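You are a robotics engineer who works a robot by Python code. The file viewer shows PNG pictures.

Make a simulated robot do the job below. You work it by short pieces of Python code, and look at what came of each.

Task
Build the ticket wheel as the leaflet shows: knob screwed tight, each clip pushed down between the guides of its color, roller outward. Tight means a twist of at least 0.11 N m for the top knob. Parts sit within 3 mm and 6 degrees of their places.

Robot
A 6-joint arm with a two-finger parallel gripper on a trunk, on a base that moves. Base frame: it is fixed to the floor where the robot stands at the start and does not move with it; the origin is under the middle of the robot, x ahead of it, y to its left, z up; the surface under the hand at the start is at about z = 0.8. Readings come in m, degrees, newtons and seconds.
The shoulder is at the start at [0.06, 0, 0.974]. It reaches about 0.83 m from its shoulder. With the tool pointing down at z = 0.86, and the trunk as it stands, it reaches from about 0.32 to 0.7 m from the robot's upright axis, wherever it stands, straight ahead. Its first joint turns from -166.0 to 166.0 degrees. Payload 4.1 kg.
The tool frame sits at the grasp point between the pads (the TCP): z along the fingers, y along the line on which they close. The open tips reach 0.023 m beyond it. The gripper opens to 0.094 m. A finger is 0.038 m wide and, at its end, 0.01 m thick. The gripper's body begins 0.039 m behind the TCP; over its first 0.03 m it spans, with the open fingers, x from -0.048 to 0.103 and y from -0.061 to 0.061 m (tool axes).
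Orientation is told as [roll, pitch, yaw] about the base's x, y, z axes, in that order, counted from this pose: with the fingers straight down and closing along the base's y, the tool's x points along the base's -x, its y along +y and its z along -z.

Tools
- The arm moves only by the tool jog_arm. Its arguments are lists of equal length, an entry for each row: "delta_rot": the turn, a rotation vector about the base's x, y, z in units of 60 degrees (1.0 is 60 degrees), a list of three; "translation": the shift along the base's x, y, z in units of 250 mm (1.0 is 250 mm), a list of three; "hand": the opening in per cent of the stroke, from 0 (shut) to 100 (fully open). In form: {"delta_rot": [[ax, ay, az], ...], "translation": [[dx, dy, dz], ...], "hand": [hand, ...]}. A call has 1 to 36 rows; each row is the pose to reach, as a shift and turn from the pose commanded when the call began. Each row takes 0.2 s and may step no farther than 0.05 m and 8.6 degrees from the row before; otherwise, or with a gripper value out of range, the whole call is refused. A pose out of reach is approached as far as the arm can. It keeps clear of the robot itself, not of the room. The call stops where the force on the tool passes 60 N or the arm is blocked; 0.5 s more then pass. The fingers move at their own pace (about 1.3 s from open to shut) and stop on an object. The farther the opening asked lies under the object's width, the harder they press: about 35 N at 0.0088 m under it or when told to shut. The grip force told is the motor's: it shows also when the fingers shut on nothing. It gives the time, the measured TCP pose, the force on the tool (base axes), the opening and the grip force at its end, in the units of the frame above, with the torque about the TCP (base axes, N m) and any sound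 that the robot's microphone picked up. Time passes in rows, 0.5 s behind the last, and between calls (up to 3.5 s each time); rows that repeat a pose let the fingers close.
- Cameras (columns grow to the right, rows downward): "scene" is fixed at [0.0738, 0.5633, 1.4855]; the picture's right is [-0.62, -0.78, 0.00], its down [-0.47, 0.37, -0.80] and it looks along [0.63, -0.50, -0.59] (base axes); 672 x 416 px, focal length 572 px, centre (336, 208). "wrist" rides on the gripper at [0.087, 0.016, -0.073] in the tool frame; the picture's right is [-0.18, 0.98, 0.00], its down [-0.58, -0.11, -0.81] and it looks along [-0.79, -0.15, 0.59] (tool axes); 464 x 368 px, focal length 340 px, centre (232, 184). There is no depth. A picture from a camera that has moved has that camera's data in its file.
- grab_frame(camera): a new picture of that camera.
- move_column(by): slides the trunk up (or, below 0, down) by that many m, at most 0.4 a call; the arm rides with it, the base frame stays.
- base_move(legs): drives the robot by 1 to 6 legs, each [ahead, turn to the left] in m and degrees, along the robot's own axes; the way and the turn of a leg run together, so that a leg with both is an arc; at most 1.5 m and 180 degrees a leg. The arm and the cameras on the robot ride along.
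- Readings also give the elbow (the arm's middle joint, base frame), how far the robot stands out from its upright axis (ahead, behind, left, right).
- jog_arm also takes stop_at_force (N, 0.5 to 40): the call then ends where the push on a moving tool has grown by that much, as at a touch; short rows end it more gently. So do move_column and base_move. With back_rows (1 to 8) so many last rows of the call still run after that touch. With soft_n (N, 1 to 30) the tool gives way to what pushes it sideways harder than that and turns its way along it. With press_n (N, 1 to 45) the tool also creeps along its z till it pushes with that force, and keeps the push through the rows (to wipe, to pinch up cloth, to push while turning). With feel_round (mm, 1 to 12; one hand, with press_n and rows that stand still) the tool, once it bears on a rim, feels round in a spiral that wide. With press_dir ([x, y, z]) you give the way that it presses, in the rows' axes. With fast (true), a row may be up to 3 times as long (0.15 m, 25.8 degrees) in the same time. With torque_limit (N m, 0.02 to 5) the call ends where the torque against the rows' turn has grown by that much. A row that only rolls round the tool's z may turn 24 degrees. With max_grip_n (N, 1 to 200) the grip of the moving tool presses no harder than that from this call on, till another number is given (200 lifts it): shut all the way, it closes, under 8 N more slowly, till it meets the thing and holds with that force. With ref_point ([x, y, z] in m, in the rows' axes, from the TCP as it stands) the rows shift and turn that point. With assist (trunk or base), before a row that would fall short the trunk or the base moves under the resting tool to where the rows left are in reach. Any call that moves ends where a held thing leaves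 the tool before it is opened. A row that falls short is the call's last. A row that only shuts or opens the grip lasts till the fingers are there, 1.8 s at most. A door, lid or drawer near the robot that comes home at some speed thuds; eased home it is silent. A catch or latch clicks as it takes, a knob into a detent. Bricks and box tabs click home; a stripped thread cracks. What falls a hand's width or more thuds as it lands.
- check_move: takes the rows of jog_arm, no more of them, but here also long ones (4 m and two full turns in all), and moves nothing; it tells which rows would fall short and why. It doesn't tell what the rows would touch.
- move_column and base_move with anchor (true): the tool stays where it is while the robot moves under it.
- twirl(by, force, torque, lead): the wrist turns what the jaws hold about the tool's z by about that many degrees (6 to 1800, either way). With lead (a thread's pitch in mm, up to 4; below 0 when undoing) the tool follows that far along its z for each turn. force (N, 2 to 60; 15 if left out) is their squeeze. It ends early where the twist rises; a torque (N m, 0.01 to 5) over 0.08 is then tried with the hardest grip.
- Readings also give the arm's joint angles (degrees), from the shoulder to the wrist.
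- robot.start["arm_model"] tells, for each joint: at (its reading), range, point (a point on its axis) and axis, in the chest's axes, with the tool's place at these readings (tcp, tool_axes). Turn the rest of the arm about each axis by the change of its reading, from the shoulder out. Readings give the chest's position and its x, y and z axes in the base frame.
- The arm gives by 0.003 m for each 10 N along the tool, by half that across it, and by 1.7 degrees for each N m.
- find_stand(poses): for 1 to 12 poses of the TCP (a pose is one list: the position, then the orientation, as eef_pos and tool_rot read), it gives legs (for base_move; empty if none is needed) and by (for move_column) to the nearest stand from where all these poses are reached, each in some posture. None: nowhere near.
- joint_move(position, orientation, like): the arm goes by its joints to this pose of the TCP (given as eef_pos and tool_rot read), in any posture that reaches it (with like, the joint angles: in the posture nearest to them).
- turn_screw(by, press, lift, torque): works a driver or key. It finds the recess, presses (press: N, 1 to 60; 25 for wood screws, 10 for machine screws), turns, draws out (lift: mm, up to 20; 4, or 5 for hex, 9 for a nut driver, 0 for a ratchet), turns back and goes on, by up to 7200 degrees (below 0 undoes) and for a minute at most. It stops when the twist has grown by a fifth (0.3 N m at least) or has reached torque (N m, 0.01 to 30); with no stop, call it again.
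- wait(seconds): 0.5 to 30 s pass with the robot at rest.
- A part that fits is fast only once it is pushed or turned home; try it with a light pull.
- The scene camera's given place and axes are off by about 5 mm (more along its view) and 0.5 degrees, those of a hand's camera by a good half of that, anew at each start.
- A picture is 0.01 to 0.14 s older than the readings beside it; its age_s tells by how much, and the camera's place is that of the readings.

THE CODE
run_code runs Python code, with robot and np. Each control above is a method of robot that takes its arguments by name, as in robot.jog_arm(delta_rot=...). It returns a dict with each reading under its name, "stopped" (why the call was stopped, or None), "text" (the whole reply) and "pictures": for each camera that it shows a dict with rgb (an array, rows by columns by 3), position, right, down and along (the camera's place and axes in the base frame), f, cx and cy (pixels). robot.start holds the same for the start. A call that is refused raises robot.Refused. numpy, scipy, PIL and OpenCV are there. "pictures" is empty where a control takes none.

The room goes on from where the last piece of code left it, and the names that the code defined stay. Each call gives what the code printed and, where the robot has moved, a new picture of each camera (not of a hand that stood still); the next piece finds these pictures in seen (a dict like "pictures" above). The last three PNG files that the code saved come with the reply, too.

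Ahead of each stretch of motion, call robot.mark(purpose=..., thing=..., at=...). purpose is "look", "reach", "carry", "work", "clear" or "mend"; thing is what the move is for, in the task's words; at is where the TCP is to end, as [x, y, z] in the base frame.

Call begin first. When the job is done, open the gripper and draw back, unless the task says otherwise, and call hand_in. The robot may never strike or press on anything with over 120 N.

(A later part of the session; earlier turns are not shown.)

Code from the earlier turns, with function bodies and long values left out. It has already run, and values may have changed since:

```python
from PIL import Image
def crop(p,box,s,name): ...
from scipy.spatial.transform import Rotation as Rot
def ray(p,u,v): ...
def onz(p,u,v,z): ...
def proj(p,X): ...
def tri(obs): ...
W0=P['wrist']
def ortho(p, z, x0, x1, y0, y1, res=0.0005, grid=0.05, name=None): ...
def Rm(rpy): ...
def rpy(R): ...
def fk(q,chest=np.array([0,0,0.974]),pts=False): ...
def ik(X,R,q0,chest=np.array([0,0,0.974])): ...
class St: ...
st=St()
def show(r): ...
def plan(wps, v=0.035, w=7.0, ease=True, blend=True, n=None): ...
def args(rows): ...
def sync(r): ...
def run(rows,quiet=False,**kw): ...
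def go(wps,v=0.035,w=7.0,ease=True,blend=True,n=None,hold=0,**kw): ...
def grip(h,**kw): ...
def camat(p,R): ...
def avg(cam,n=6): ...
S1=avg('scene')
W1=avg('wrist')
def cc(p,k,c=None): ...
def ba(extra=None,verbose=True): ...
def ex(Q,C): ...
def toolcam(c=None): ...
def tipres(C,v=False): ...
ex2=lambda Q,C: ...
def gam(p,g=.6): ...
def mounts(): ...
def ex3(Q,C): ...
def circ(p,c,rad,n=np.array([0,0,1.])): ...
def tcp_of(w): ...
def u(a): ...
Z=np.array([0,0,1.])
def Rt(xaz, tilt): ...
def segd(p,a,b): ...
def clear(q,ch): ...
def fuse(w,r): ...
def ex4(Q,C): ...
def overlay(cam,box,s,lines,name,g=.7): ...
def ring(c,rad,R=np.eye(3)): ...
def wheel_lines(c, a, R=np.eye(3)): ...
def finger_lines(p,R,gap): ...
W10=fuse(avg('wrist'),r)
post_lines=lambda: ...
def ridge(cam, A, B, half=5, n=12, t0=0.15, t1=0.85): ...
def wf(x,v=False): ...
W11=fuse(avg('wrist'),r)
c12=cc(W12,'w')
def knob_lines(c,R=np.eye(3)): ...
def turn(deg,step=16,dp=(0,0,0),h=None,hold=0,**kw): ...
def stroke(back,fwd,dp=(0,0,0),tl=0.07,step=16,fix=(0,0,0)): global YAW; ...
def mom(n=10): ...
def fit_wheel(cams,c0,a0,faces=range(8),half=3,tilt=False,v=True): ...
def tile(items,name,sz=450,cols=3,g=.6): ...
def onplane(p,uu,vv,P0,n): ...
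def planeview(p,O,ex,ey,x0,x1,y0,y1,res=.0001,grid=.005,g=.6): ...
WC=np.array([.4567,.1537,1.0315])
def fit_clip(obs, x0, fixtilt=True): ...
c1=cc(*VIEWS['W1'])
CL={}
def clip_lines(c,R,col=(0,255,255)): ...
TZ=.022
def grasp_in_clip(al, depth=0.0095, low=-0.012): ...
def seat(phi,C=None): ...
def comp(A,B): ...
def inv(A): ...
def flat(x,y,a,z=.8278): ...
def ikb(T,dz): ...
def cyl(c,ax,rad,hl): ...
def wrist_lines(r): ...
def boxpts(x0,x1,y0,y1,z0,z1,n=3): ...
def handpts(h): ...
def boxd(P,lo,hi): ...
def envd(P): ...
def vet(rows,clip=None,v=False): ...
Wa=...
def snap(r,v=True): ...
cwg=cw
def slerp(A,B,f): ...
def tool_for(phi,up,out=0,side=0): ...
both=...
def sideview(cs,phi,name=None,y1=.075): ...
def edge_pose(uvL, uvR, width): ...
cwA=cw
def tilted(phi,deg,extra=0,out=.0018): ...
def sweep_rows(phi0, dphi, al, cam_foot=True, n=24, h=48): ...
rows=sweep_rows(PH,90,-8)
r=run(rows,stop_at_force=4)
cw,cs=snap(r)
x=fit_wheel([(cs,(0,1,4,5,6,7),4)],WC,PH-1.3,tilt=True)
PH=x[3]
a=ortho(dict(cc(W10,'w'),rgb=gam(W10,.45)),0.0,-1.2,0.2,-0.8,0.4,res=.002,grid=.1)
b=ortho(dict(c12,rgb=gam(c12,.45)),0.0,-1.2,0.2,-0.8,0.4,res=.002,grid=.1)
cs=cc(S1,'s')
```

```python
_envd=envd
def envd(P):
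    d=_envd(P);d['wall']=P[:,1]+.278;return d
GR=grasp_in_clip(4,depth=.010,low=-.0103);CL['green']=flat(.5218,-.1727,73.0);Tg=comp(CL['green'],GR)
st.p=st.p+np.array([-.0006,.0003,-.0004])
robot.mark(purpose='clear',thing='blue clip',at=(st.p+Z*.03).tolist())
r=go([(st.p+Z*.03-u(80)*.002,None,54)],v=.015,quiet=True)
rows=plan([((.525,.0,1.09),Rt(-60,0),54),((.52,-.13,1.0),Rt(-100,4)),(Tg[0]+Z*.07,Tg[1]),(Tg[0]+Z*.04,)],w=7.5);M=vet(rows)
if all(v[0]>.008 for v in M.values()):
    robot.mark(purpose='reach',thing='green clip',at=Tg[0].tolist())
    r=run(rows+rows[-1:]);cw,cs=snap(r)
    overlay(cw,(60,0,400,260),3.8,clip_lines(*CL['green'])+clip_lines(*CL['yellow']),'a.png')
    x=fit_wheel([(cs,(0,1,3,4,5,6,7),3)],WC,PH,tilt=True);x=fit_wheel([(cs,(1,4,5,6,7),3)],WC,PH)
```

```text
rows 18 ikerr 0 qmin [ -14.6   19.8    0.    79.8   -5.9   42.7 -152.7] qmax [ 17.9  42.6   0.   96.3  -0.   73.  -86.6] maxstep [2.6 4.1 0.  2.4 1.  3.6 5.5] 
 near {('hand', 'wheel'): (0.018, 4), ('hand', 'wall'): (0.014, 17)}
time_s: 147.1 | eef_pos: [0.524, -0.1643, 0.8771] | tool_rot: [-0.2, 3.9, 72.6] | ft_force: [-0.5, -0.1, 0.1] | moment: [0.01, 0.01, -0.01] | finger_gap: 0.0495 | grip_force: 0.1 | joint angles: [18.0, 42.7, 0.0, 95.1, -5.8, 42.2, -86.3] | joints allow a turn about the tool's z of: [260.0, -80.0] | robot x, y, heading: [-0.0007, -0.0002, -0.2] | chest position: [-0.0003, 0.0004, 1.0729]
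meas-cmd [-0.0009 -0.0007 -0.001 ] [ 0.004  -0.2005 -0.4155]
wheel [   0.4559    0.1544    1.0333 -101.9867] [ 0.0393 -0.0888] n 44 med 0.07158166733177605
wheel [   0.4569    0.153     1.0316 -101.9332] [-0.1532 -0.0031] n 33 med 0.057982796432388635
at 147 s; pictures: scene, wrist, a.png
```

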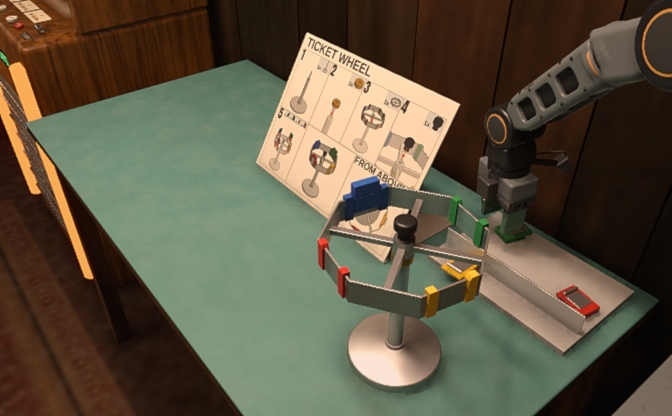

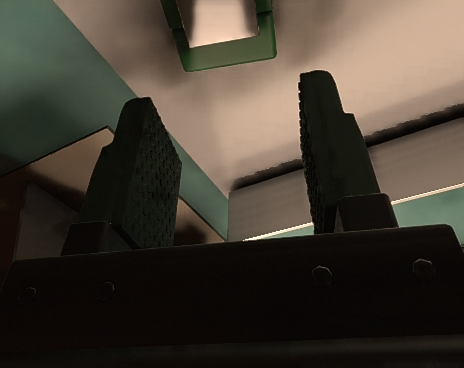

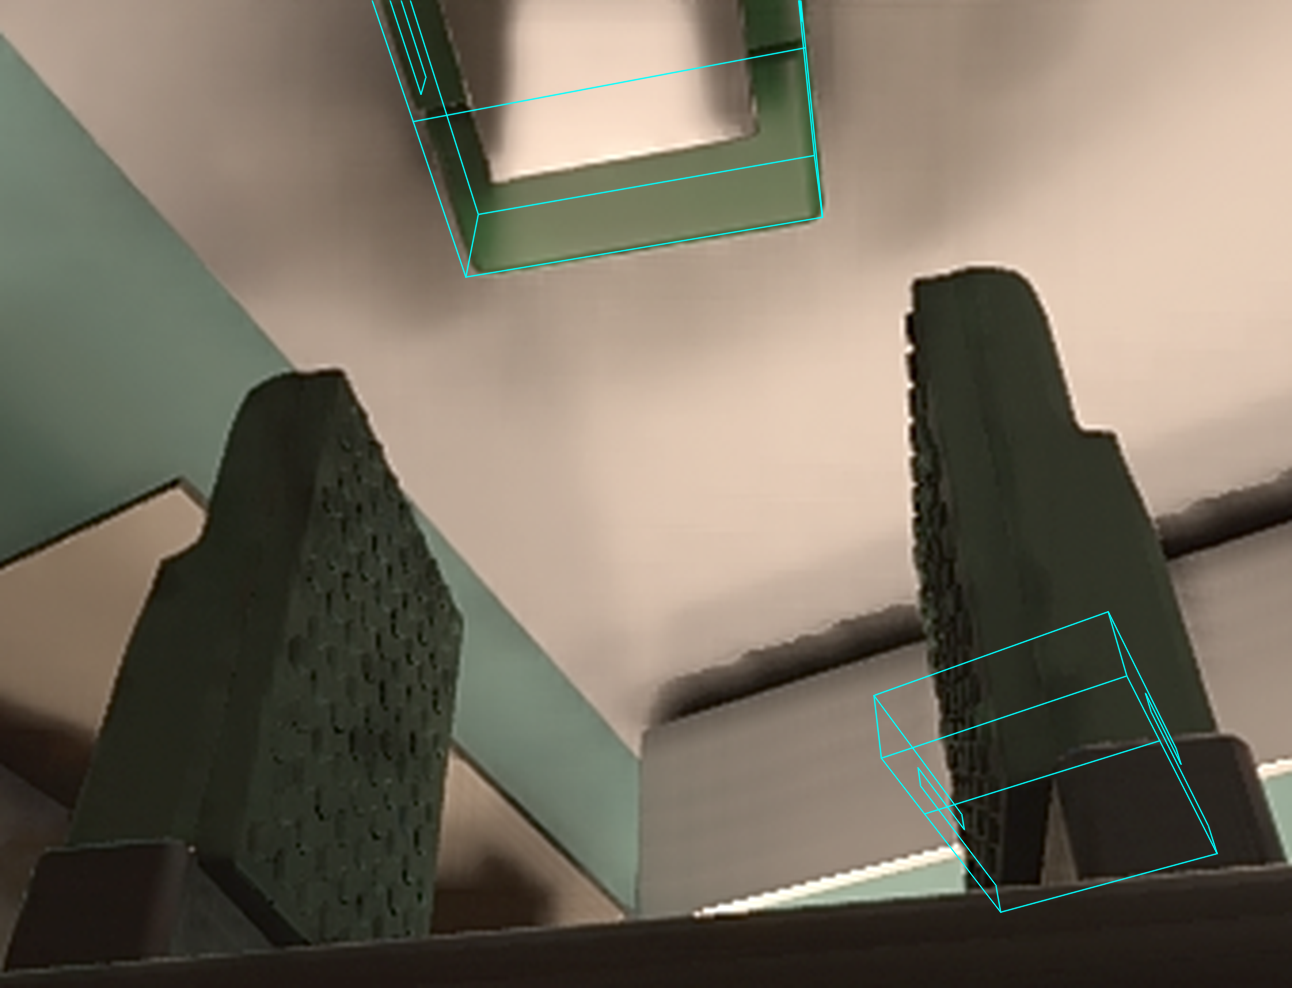

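```python
PH=-101.95
def adjust(cw,k=.6):
    st.p=st.p+k*(cw['tcp']-st.p);st.R=slerp(st.R,cw['R'],.85)
adjust(cw)
r=go([(Tg[0]+Z*.02,Tg[1]),(Tg[0],)],v=.012,quiet=True)
r=grip(0);cw,cs=snap(r);cwg2=cw
overlay(cw,(60,0,400,260),3.8,clip_lines(*comp((cw['tcp'],cw['R']),inv(GR)))+finger_lines(cw['tcp'],cw['R'],r['finger_gap']),'a.png',g=.5)
```

```text
time_s: 149.7 | eef_pos: [0.5257, -0.163, 0.8386] | tool_rot: [0.0, 3.9, 73.1] | ft_force: [0.0, 0.5, -1.0] | mean force: [0.06, -0.07, -0.27] | moment: [-0.01, -0.01, 0.04] | finger_gap: 0.0388 | grip_force: 34.8 | joint angles: [17.9, 47.8, 0.0, 93.9, -6.2, 38.4, -86.2] | joints allow a turn about the tool's z of: [260.0, -80.0] | robot x, y, heading: [-0.0007, -0.0002, -0.2] | chest position: [-0.0003, 0.0003, 1.0728]
meas-cmd [0.0012 0.0008 0.0001] [ 0.1635 -0.0057  0.1131]
at 150 s; pictures: scene, wrist, a.png
```

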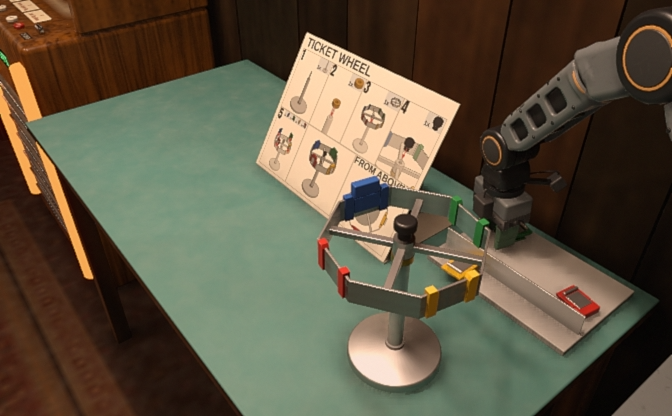

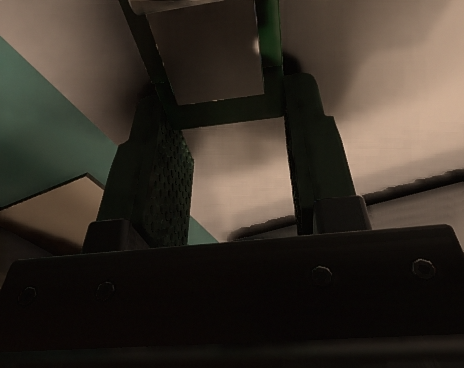

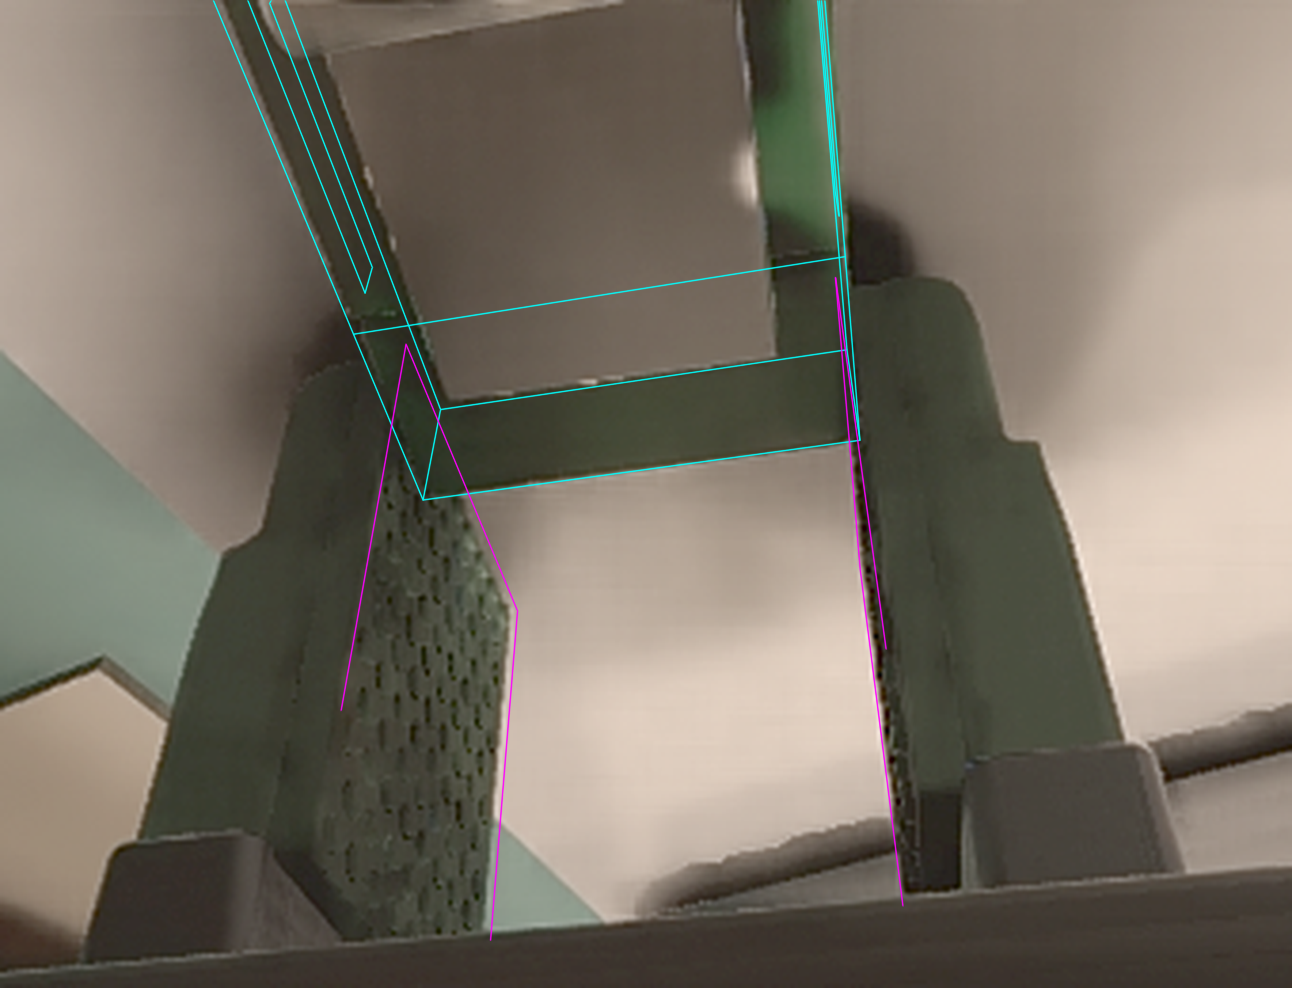

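```python
adjust(cw,.5);IH=inv(GR)
Tp=tool_for(PH,.046,.002);R_=st.R
rows=plan([(st.p+Z*.04,),((.49,-.125,.975),slerp(R_,Tp[1],.22)),((.44,-.02,1.095),slerp(R_,Tp[1],.85)),(Tp[0]+Z*.012+u(PH)*.006,Tp[1]),(Tp[0],)],w=7.5);M=vet(rows,IH)
if all(v[0]>.005 or v[1]<3 or v[1]>len(rows)-5 for v in M.values()):
    robot.mark(purpose='carry',thing='green clip to the green guides',at=tool_for(PH,0)[0].tolist())
    r=run(rows+rows[-1:]);cw,cs=snap(r);both(cw,cs);sideview(cs,PH,'c.png')
    x=fit_wheel([(cs,(1,4,5,6,7),3)],WC,PH)
```

```text
rows 17 ikerr 0 qmin [  17.8   16.2    0.    94.2   -6.1   39.6 -142.8] qmax [ 28.4  46.3   0.  124.9  79.5  93.8 -86.3] maxstep [2.4 4.9 0.  3.2 7.9 4.5 6.9] 
 near {('hand', 'tray'): (0.011, 0), ('hand', 'wall'): (0.014, 0), ('clip', 'tray'): (0.011, 0), ('clip', 'wheel'): (0.0, 15)}
time_s: 153.6 | eef_pos: [0.4318, 0.037, 1.1056] | tool_rot: [0.0, -86.0, 77.8] | ft_force: [0.4, 0.5, -0.4] | moment: [-0.03, -0.01, 0.0] | finger_gap: 0.0388 | grip_force: 35.1 | joint angles: [22.1, 17.0, 0.0, 125.1, 79.7, 92.9, -142.8] | joints allow a turn about the tool's z of: [310.0, -30.0] | robot x, y, heading: [-0.0007, -0.0002, -0.2] | chest position: [-0.0003, 0.0003, 1.0728]
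meas-cmd [0.0009 0.0006 0.0015] [-0.0073 -0.0341 -0.2193]
wheel [   0.457     0.153     1.0316 -101.9046] [-0.1623 -0.0029] n 33 med 0.06357256825339741
at 154 s; pictures: scene, wrist, a.png, b.png, c.png
```

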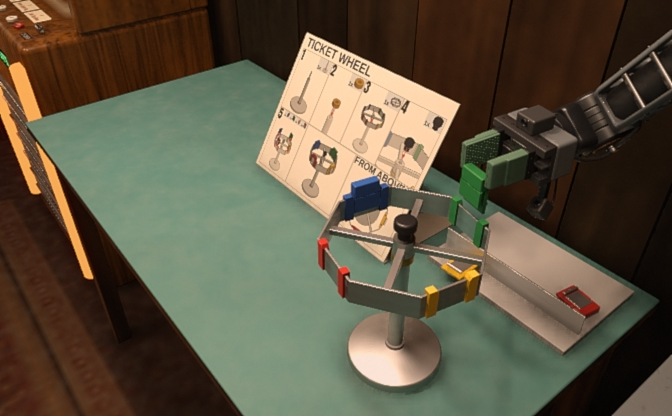

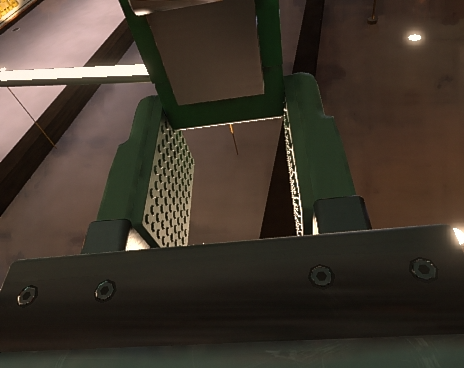

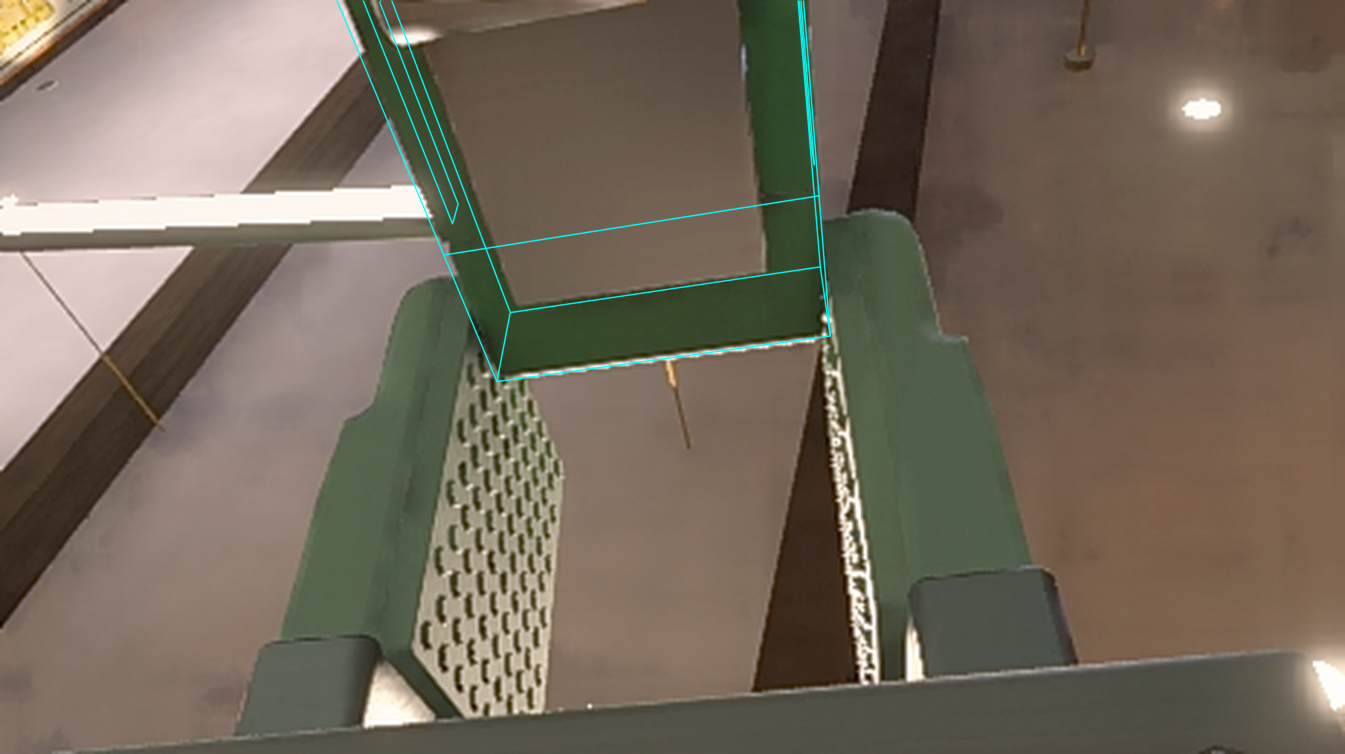

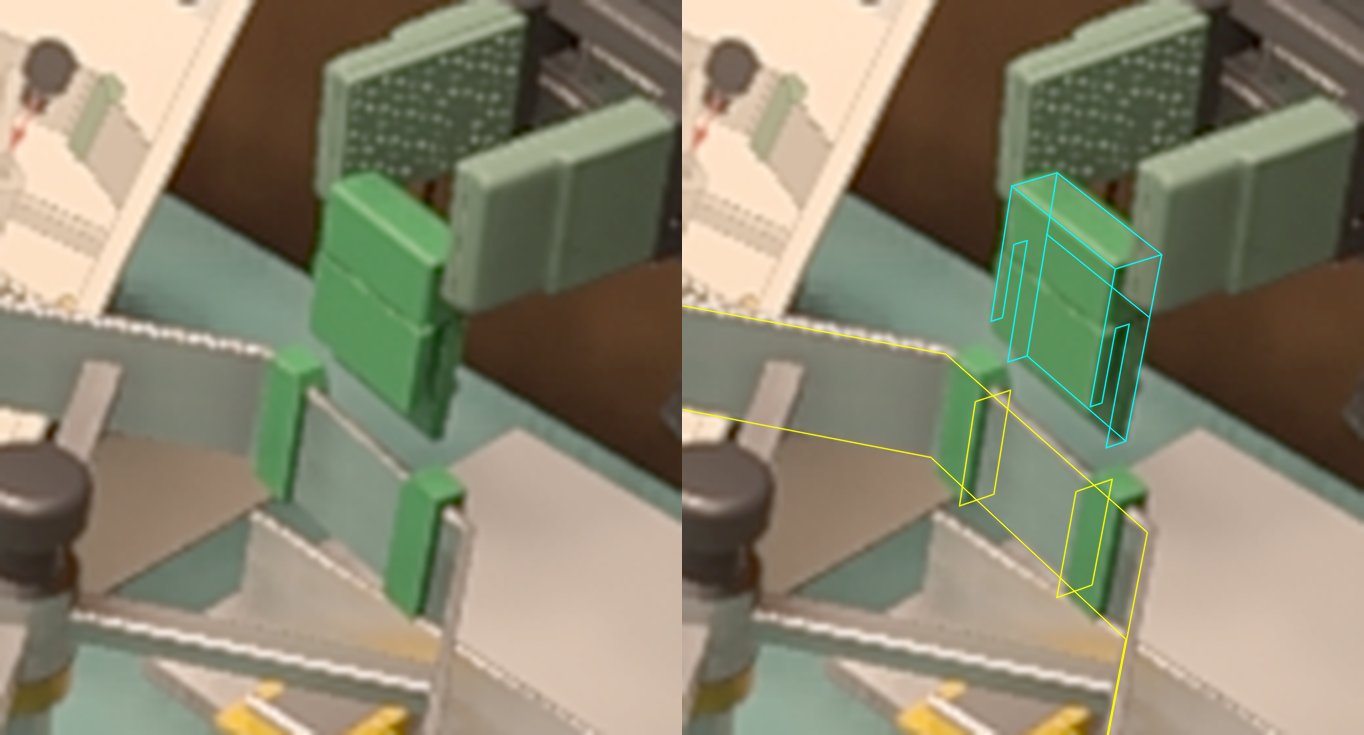

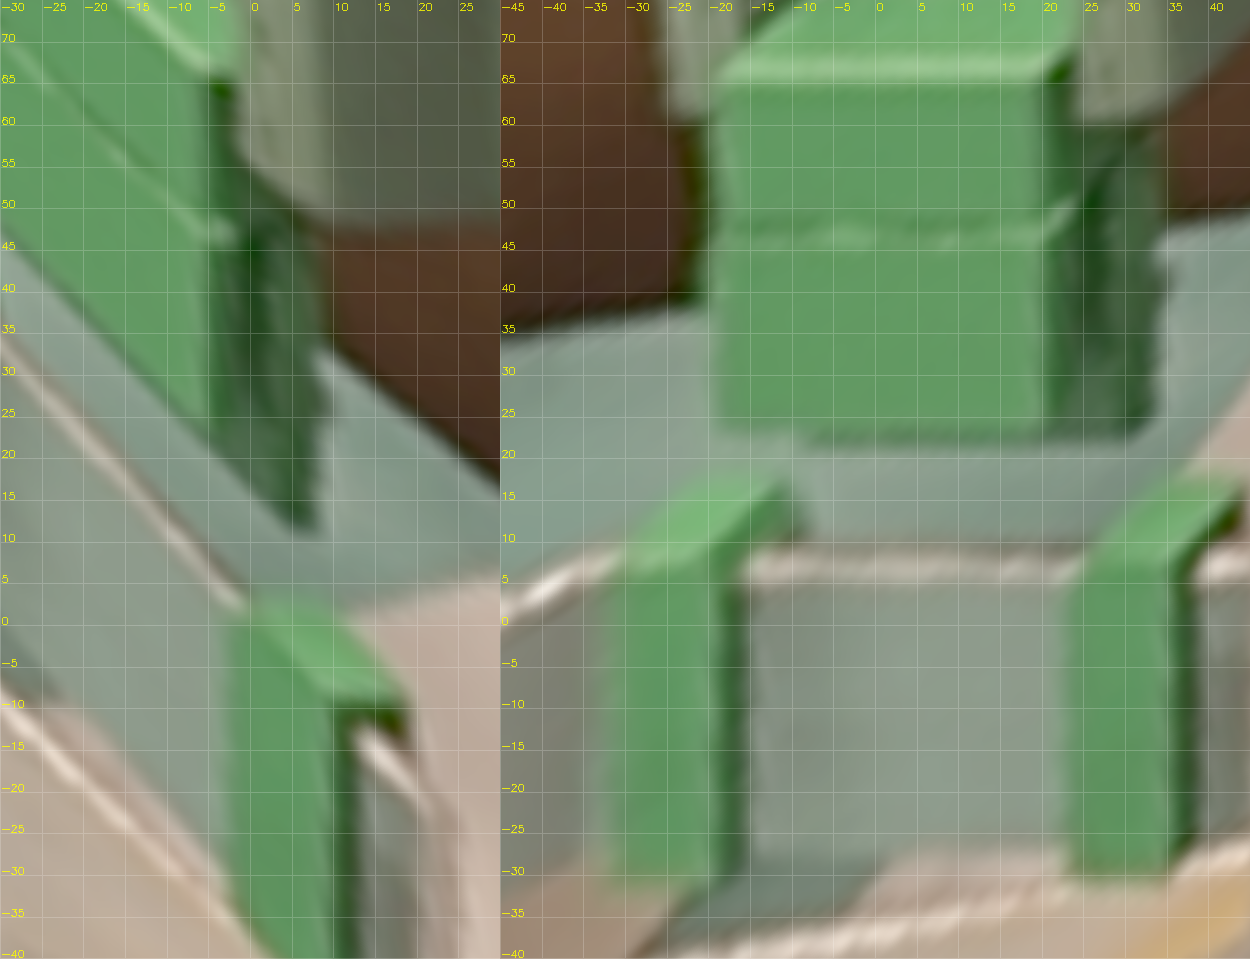

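```python
robot.mark(purpose='work',thing='green clip, push it home',at=tool_for(PH,0,.002)[0].tolist())
r=go([tool_for(PH,.028,.0025),tool_for(PH,.012,.0022),tool_for(PH,-.006,.0026)],v=.005,stop_at_force=7,hold=2)
cw,cs=snap(r);sideview(cs,PH,'b.png',y1=.06)
crop(gam(cw),(0,0,464,260),2.9,'a.png')
```

```text
STOPPED: stopped in row 15: the force on the tool changed by as much as was asked; the commanded pose now lies on the row's line, as far along as the tool got
time_s: 157.1 | eef_pos: [0.4309, 0.0352, 1.0555] | tool_rot: [-2.1, -86.6, 80.0] | ft_force: [-0.6, -0.1, 2.0] | mean force: [0.8, 0.98, 7.01] | moment: [0.06, 0.03, -0.01] | finger_gap: 0.0388 | grip_force: 34.6 | joint angles: [22.3, 25.1, 0.0, 125.7, 79.6, 92.0, -151.4] | joints allow a turn about the tool's z of: [320.0, -20.0] | robot x, y, heading: [-0.0007, -0.0002, -0.2] | chest position: [-0.0004, 0.0003, 1.0728] | stopped in row 15: the force on the tool changed by as much as was asked; the commanded pose now lies on the row's line, as far along as the tool got
meas-cmd [ 0.0005  0.0007 -0.0002] [ 0.053  -0.0684 -0.0613]
at 157 s; pictures: scene, wrist, b.png, a.png
```

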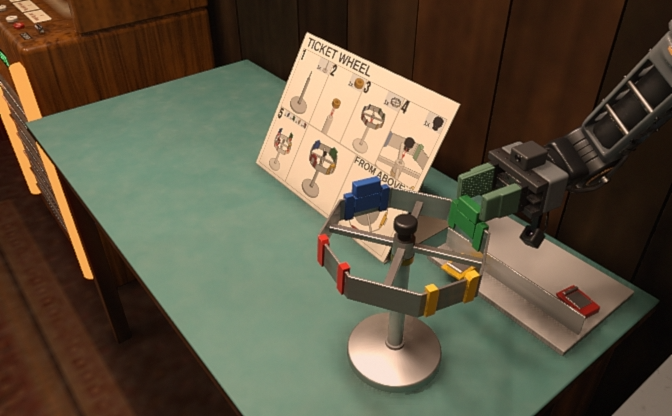

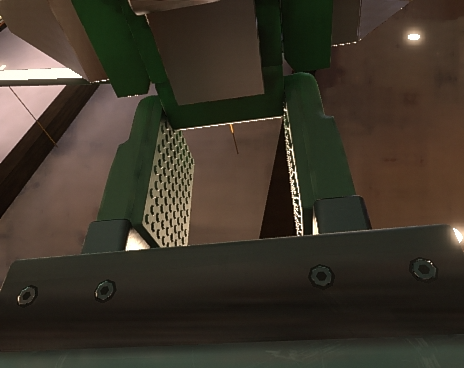

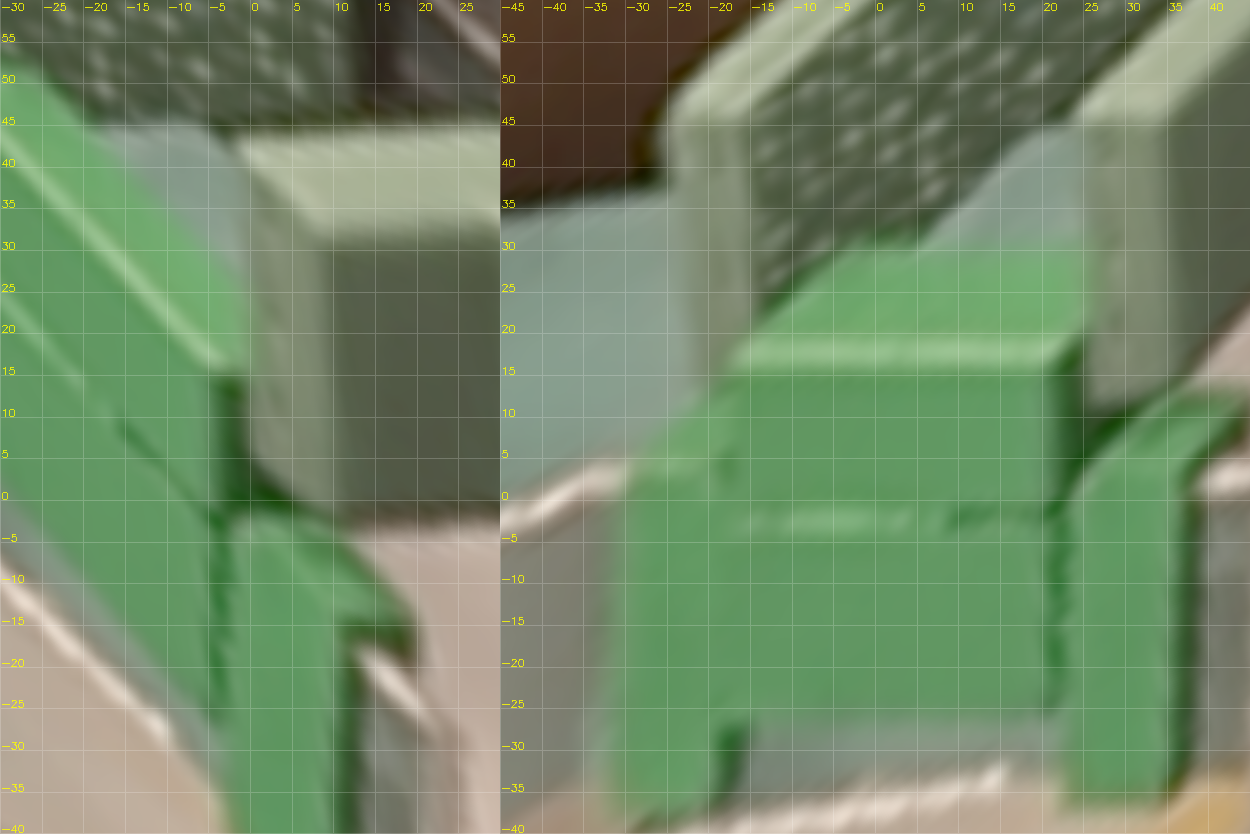

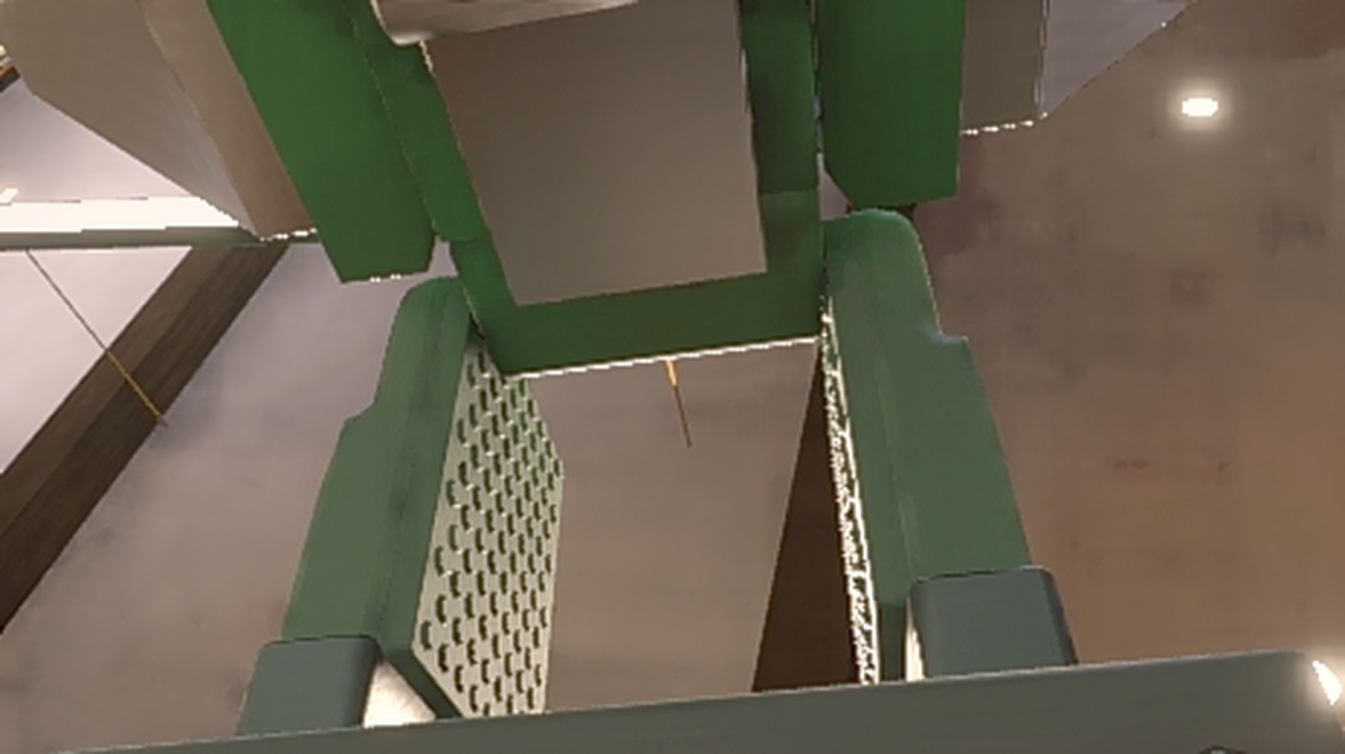

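```python
st.R=Rot.from_rotvec(np.radians([0,0,-.2])).as_matrix()@tool_for(PH,0)[1];st.p=cw['tcp']-Z*.0003
robot.mark(purpose='clear',thing='green clip',at=tool_for(PH,0,.002)[0].tolist())
r=go([tool_for(PH,.0005,.0018)],n=2,quiet=True);r=grip(48)
rows=sweep_rows(PH,90,4,n=25);vet(rows);print([round(float((p+handpts(48)@R.T)[:54,2].min()),4) for p,R,h in rows])
robot.mark(purpose='work',thing='wheel, spin the yellow guides round',at=rows[-1][0].tolist())
r=run(rows)
cw,cs=snap(r)
x=fit_wheel([(cs,(0,1,4,5,6,7),5)],WC,PH-.5,tilt=True)
overlay(cs,(310,160,500,400),5,wheel_lines(WC-Z*.034,x[3]),'b.png');overlay(cw,(0,0,464,260),2.9,wheel_lines(WC-Z*.034,x[3]),'a.png')
```

```text
time_s: 158.7 | eef_pos: [0.4314, 0.0364, 1.058] | tool_rot: [-1.8, -86.6, 79.6] | ft_force: [-0.1, 0.8, -0.3] | mean force: [-0.02, 0.01, 0.04] | moment: [0.04, -0.02, 0.03] | finger_gap: 0.0448 | grip_force: 0.1 | joint angles: [22.2, 24.5, 0.0, 125.6, 79.6, 91.9, -150.7] | joints allow a turn about the tool's z of: [320.0, -20.0] | robot x, y, heading: [-0.0007, -0.0002, -0.2] | chest position: [-0.0003, 0.0003, 1.0728]
rows 25 ikerr 0 qmin [ -15.    19.7    0.    80.3   -0.    68.4 -153. ] qmax [  21.9   30.6    0.   125.5   78.2   89.9 -129.4] maxstep [2.6 1.5 0.  4.6 5.5 2.6 2.7] 
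 near {('hand', 'wheel'): (0.0, 0)}
[1.0386, 1.0389, 1.0391, 1.0393, 1.0393, 1.0392, 1.0392, 1.0391, 1.039, 1.039, 1.0389, 1.0388, 1.0388, 1.0388, 1.0387, 1.0387, 1.0387, 1.0387, 1.0387, 1.0387, 1.0387, 1.0387, 1.0387, 1.0387, 1.0387]
time_s: 164.0 | eef_pos: [0.5556, 0.1309, 1.0626] | tool_rot: [0.1, -0.6, 168.3] | ft_force: [-0.6, -0.4, -0.3] | moment: [-0.03, 0.0, -0.04] | finger_gap: 0.0448 | grip_force: 0.3 | joint angles: [-14.8, 29.8, 0.0, 81.5, 0.3, 69.2, -153.6] | joints allow a turn about the tool's z of: [320.0, -20.0] | robot x, y, heading: [-0.0007, -0.0002, -0.2] | chest position: [-0.0002, 0.0004, 1.0728]
meas-cmd [ 0.0008 -0.0005  0.0007] [0.0298 0.5733 0.2346]
wheel [   0.458     0.1539    1.0315 -104.5386] [-1.2605  0.6186] n 22 med 0.03196407050181584
at 164 s; pictures: scene, wrist, b.png, a.png
```

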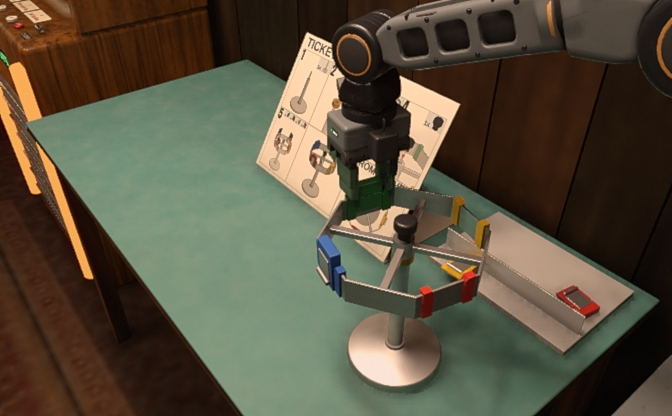

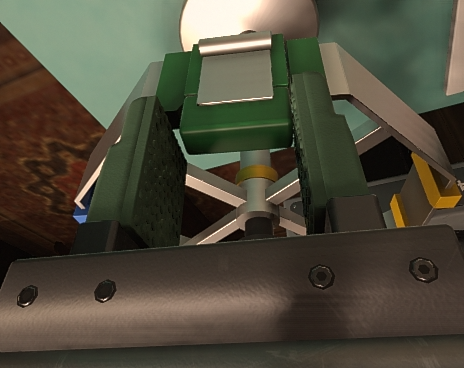

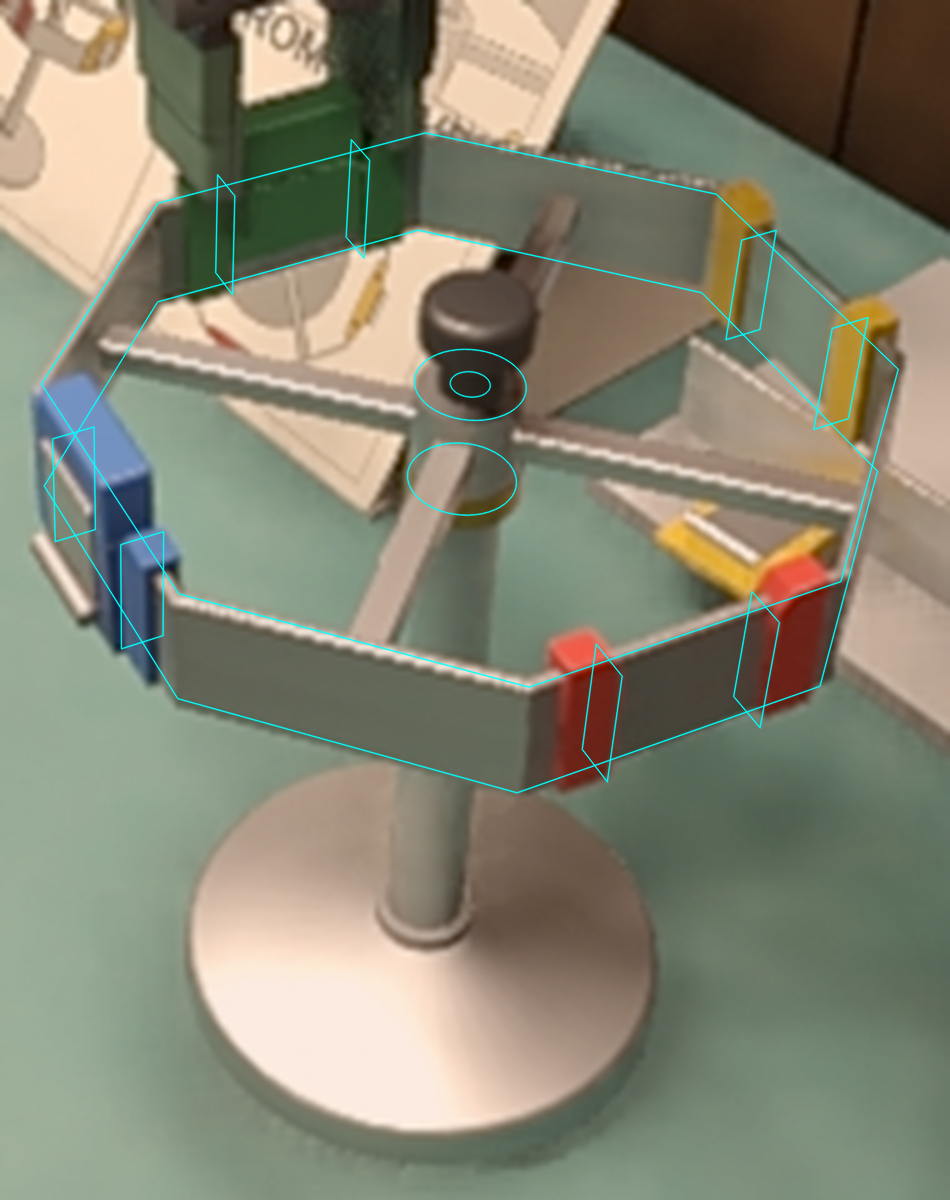

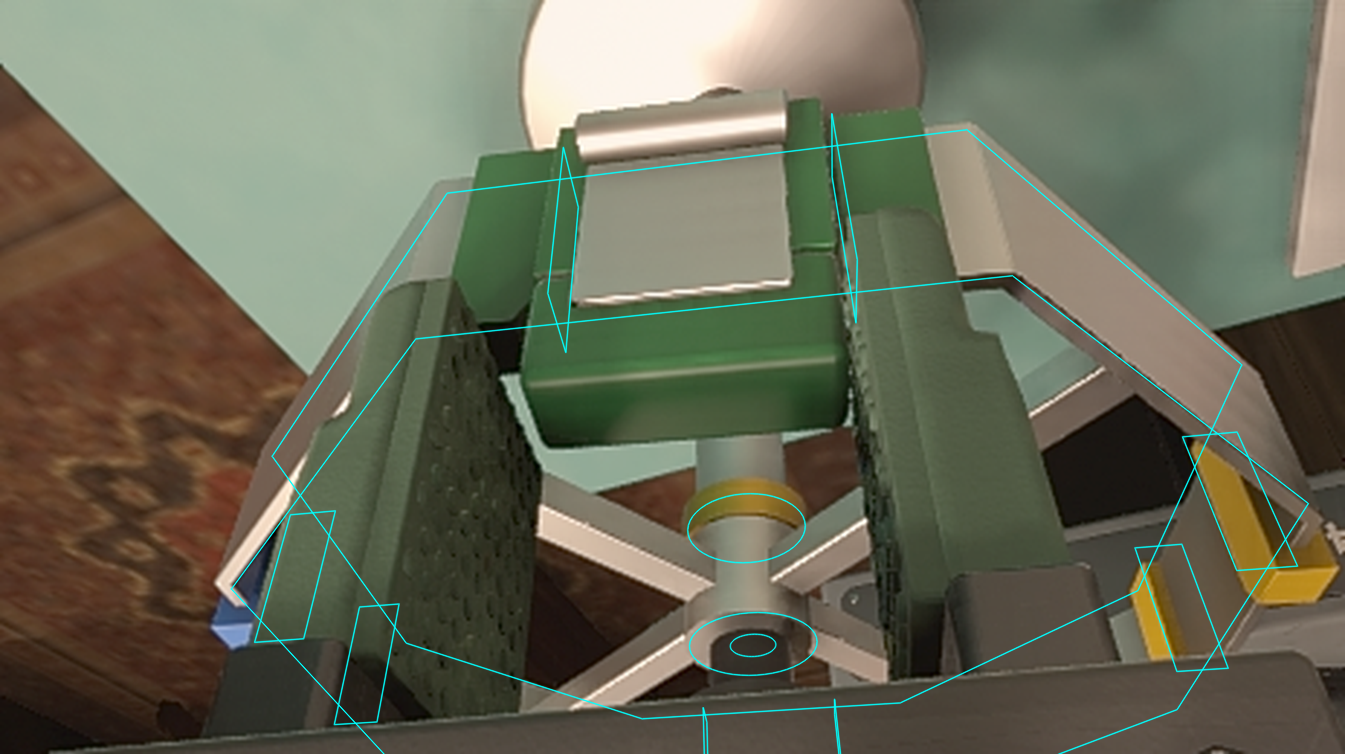

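```python
PH=x[3];adjust(cw)
def flip(G): return G[0],G[1]@np.diag([-1.,-1,1])
GM=flip(grasp_in_clip(0,depth=.0405,low=-.012));CL['yellow']=flat(.5102,-.0758,-86.2);Tg=comp(CL['yellow'],GM);print(Tg[0])
robot.mark(purpose='clear',thing='green clip',at=(st.p+Z*.03).tolist())
r=go([(st.p+Z*.03-u(78)*.002,None,54)],v=.015,quiet=True)
rows=plan([((.525,.0,1.09),Rt(-55,0),54),((.51,-.05,1.0),Tg[1]),(Tg[0]+Z*.08,),(Tg[0]+Z*.05,)],w=7.5);M=vet(rows)
if all(v[0]>.005 for v in M.values()):
    robot.mark(purpose='reach',thing='yellow clip',at=Tg[0].tolist())
    r=run(rows+rows[-1:]);cw,cs=snap(r)
    rail=[(np.array([[.40,y,.8545],[.572,y,.8545]]),(255,255,0)) for y in(-.080,-.083)]
    overlay(cw,(60,0,400,260),3.8,clip_lines(*CL['yellow'])+rail,'a.png')
    x=fit_wheel([(cs,(0,1,3,5,6,7),3.5)],WC,PH,tilt=True)
```

```text
[ 0.5088 -0.0543  0.8378]
rows 16 ikerr 0 qmin [ -14.    19.8    0.    79.2   -0.    38.9 -152. ] qmax [   6.9   36.     0.   105.1    0.1   73.5 -100.2] maxstep [2.5 3.6 0.  2.6 0.1 4.5 5.6] 
 near {('hand', 'wheel'): (0.018, 4), ('hand', 'rail'): (0.011, 15)}
time_s: 168.8 | eef_pos: [0.509, -0.0553, 0.8867] | tool_rot: [0.1, 0.0, 93.8] | ft_force: [0.8, 0.3, 0.3] | moment: [-0.01, 0.01, 0.02] | finger_gap: 0.0497 | grip_force: 0.0 | joint angles: [7.0, 36.2, 0.0, 105.2, 0.1, 38.6, -100.8] | joints allow a turn about the tool's z of: [270.0, -70.0] | robot x, y, heading: [-0.0007, -0.0002, -0.2] | chest position: [-0.0001, 0.0004, 1.0728]
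meas-cmd [ 0.001  -0.0006 -0.001 ] [ 0.0322  0.0509 -0.0341]
wheel [   0.4548    0.1567    1.0352 -103.9357] [-0.5721  1.0197] n 44 med 0.10562387464473005
at 169 s; pictures: scene, wrist, a.png
```

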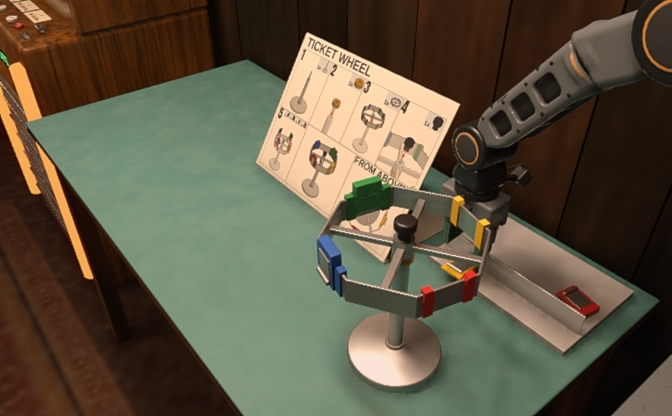

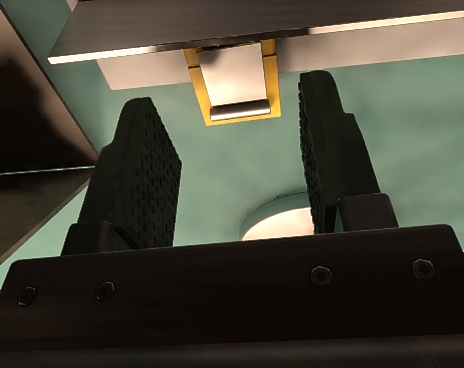

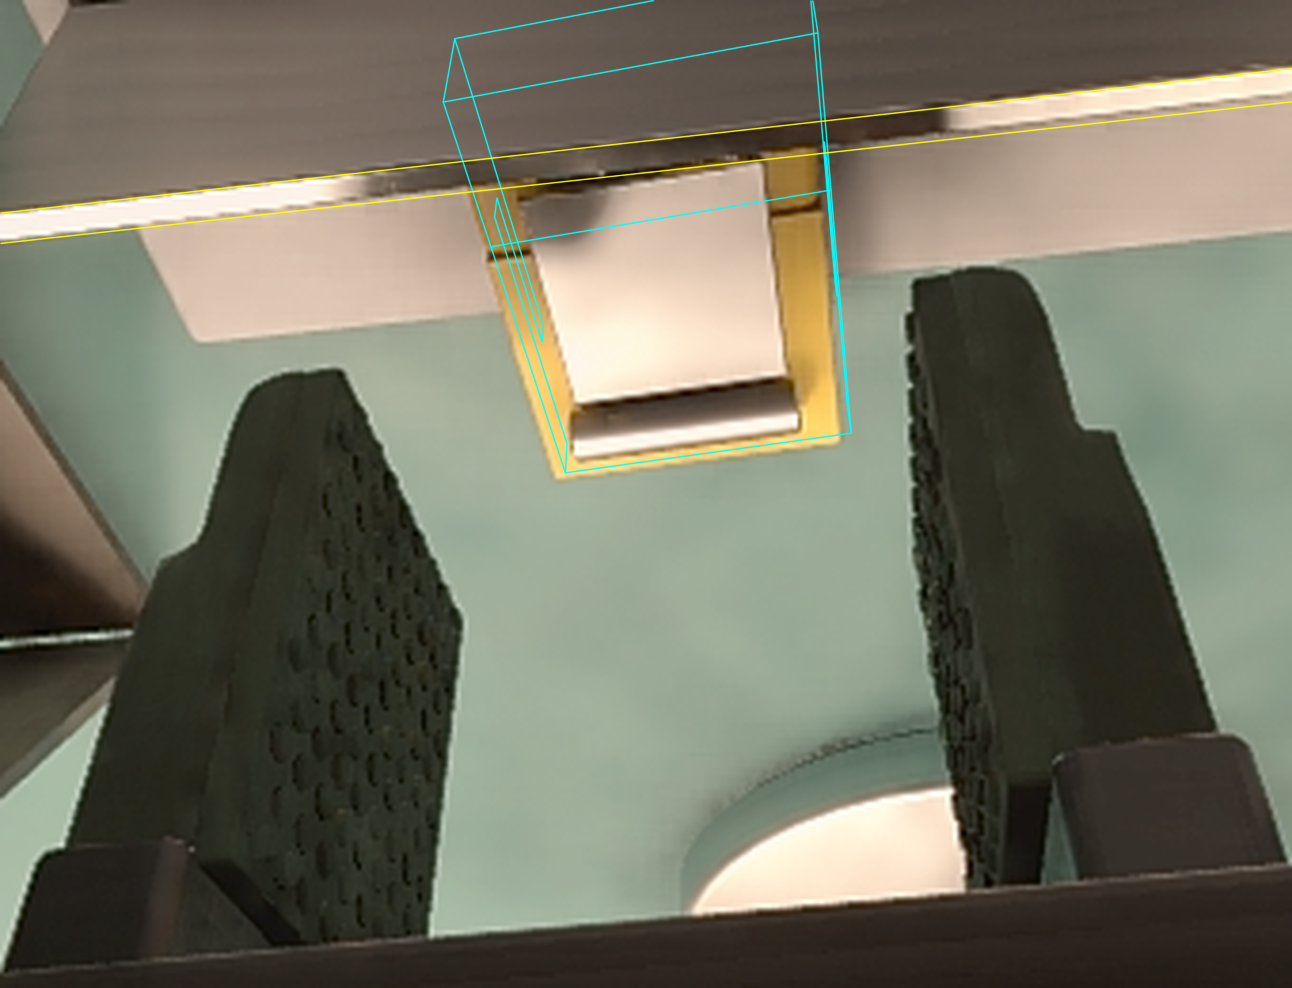

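```python
adjust(cw,.5);CL['yellow']=flat(.511,-.0743,-85.6);Tg=comp(CL['yellow'],GM)
r=go([(Tg[0]+Z*.035,Tg[1]),(Tg[0],)],v=.014,quiet=True)
r=grip(0)
if 0.037<r['finger_gap']<0.041:
    CL['yellow']=flat(.455,-.165,-155);Tn=comp(CL['yellow'],GM)
    rows=plan([(st.p+Z*.052+u(90)*.002,),((.497,-.10,.902),slerp(st.R,Tn[1],.45)),(Tn[0]+Z*.04,Tn[1]),(Tn[0]+Z*.012,)],v=.025,w=8);rows+=[(Tn[0]+Z*z,Tn[1],0) for z in(.005,.0008,0)];M=vet(rows,inv(GM))
    robot.mark(purpose='carry',thing='yellow clip, to the open tray for a grip by its head',at=Tn[0].tolist())
    r=run(rows);cw,cs=snap(r)
    overlay(cw,(60,0,400,260),3.8,clip_lines(*CL['yellow']),'a.png')
```

```text
time_s: 171.4 | eef_pos: [0.5092, -0.053, 0.8366] | tool_rot: [-0.1, 0.0, 94.3] | ft_force: [-0.4, -1.2, 0.3] | mean force: [-0.05, -0.01, -0.15] | moment: [-0.01, 0.01, -0.03] | finger_gap: 0.0395 | grip_force: 35.4 | joint angles: [6.7, 42.9, 0.0, 104.4, 0.0, 32.7, -101.0] | joints allow a turn about the tool's z of: [270.0, -70.0] | robot x, y, heading: [-0.0007, -0.0002, -0.2] | chest position: [-0.0003, 0.0004, 1.0728]
rows 17 ikerr 0 qmin [   6.6   33.8    0.   104.4   -0.    31.8 -101.2] qmax [ 20.6  41.7   0.  107.2  -0.   40.  -45.4] maxstep [1.6 2.8 0.  0.4 0.  2.5 6.3] 
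 near {('hand', 'rail'): (0.006, 0), ('hand', 'tray'): (0.001, 16), ('clip', 'rail'): (0.004, 0), ('clip', 'tray'): (0.0, 16)}
time_s: 175.2 | eef_pos: [0.4738, -0.1567, 0.837] | tool_rot: [-0.1, 0.0, 24.7] | ft_force: [-0.3, 0.0, -0.4] | moment: [-0.01, 0.0, 0.02] | finger_gap: 0.0395 | grip_force: 35.4 | joint angles: [20.6, 41.9, 0.0, 106.5, -0.2, 31.5, -45.2] | joints allow a turn about the tool's z of: [210.0, -120.0] | robot x, y, heading: [-0.0007, -0.0002, -0.2] | chest position: [-0.0003, 0.0003, 1.0729]
meas-cmd [-0.0006 -0.0009 -0.0006] [-0.0764  0.0123 -0.3059]
at 175 s; pictures: scene, wrist, a.png
```

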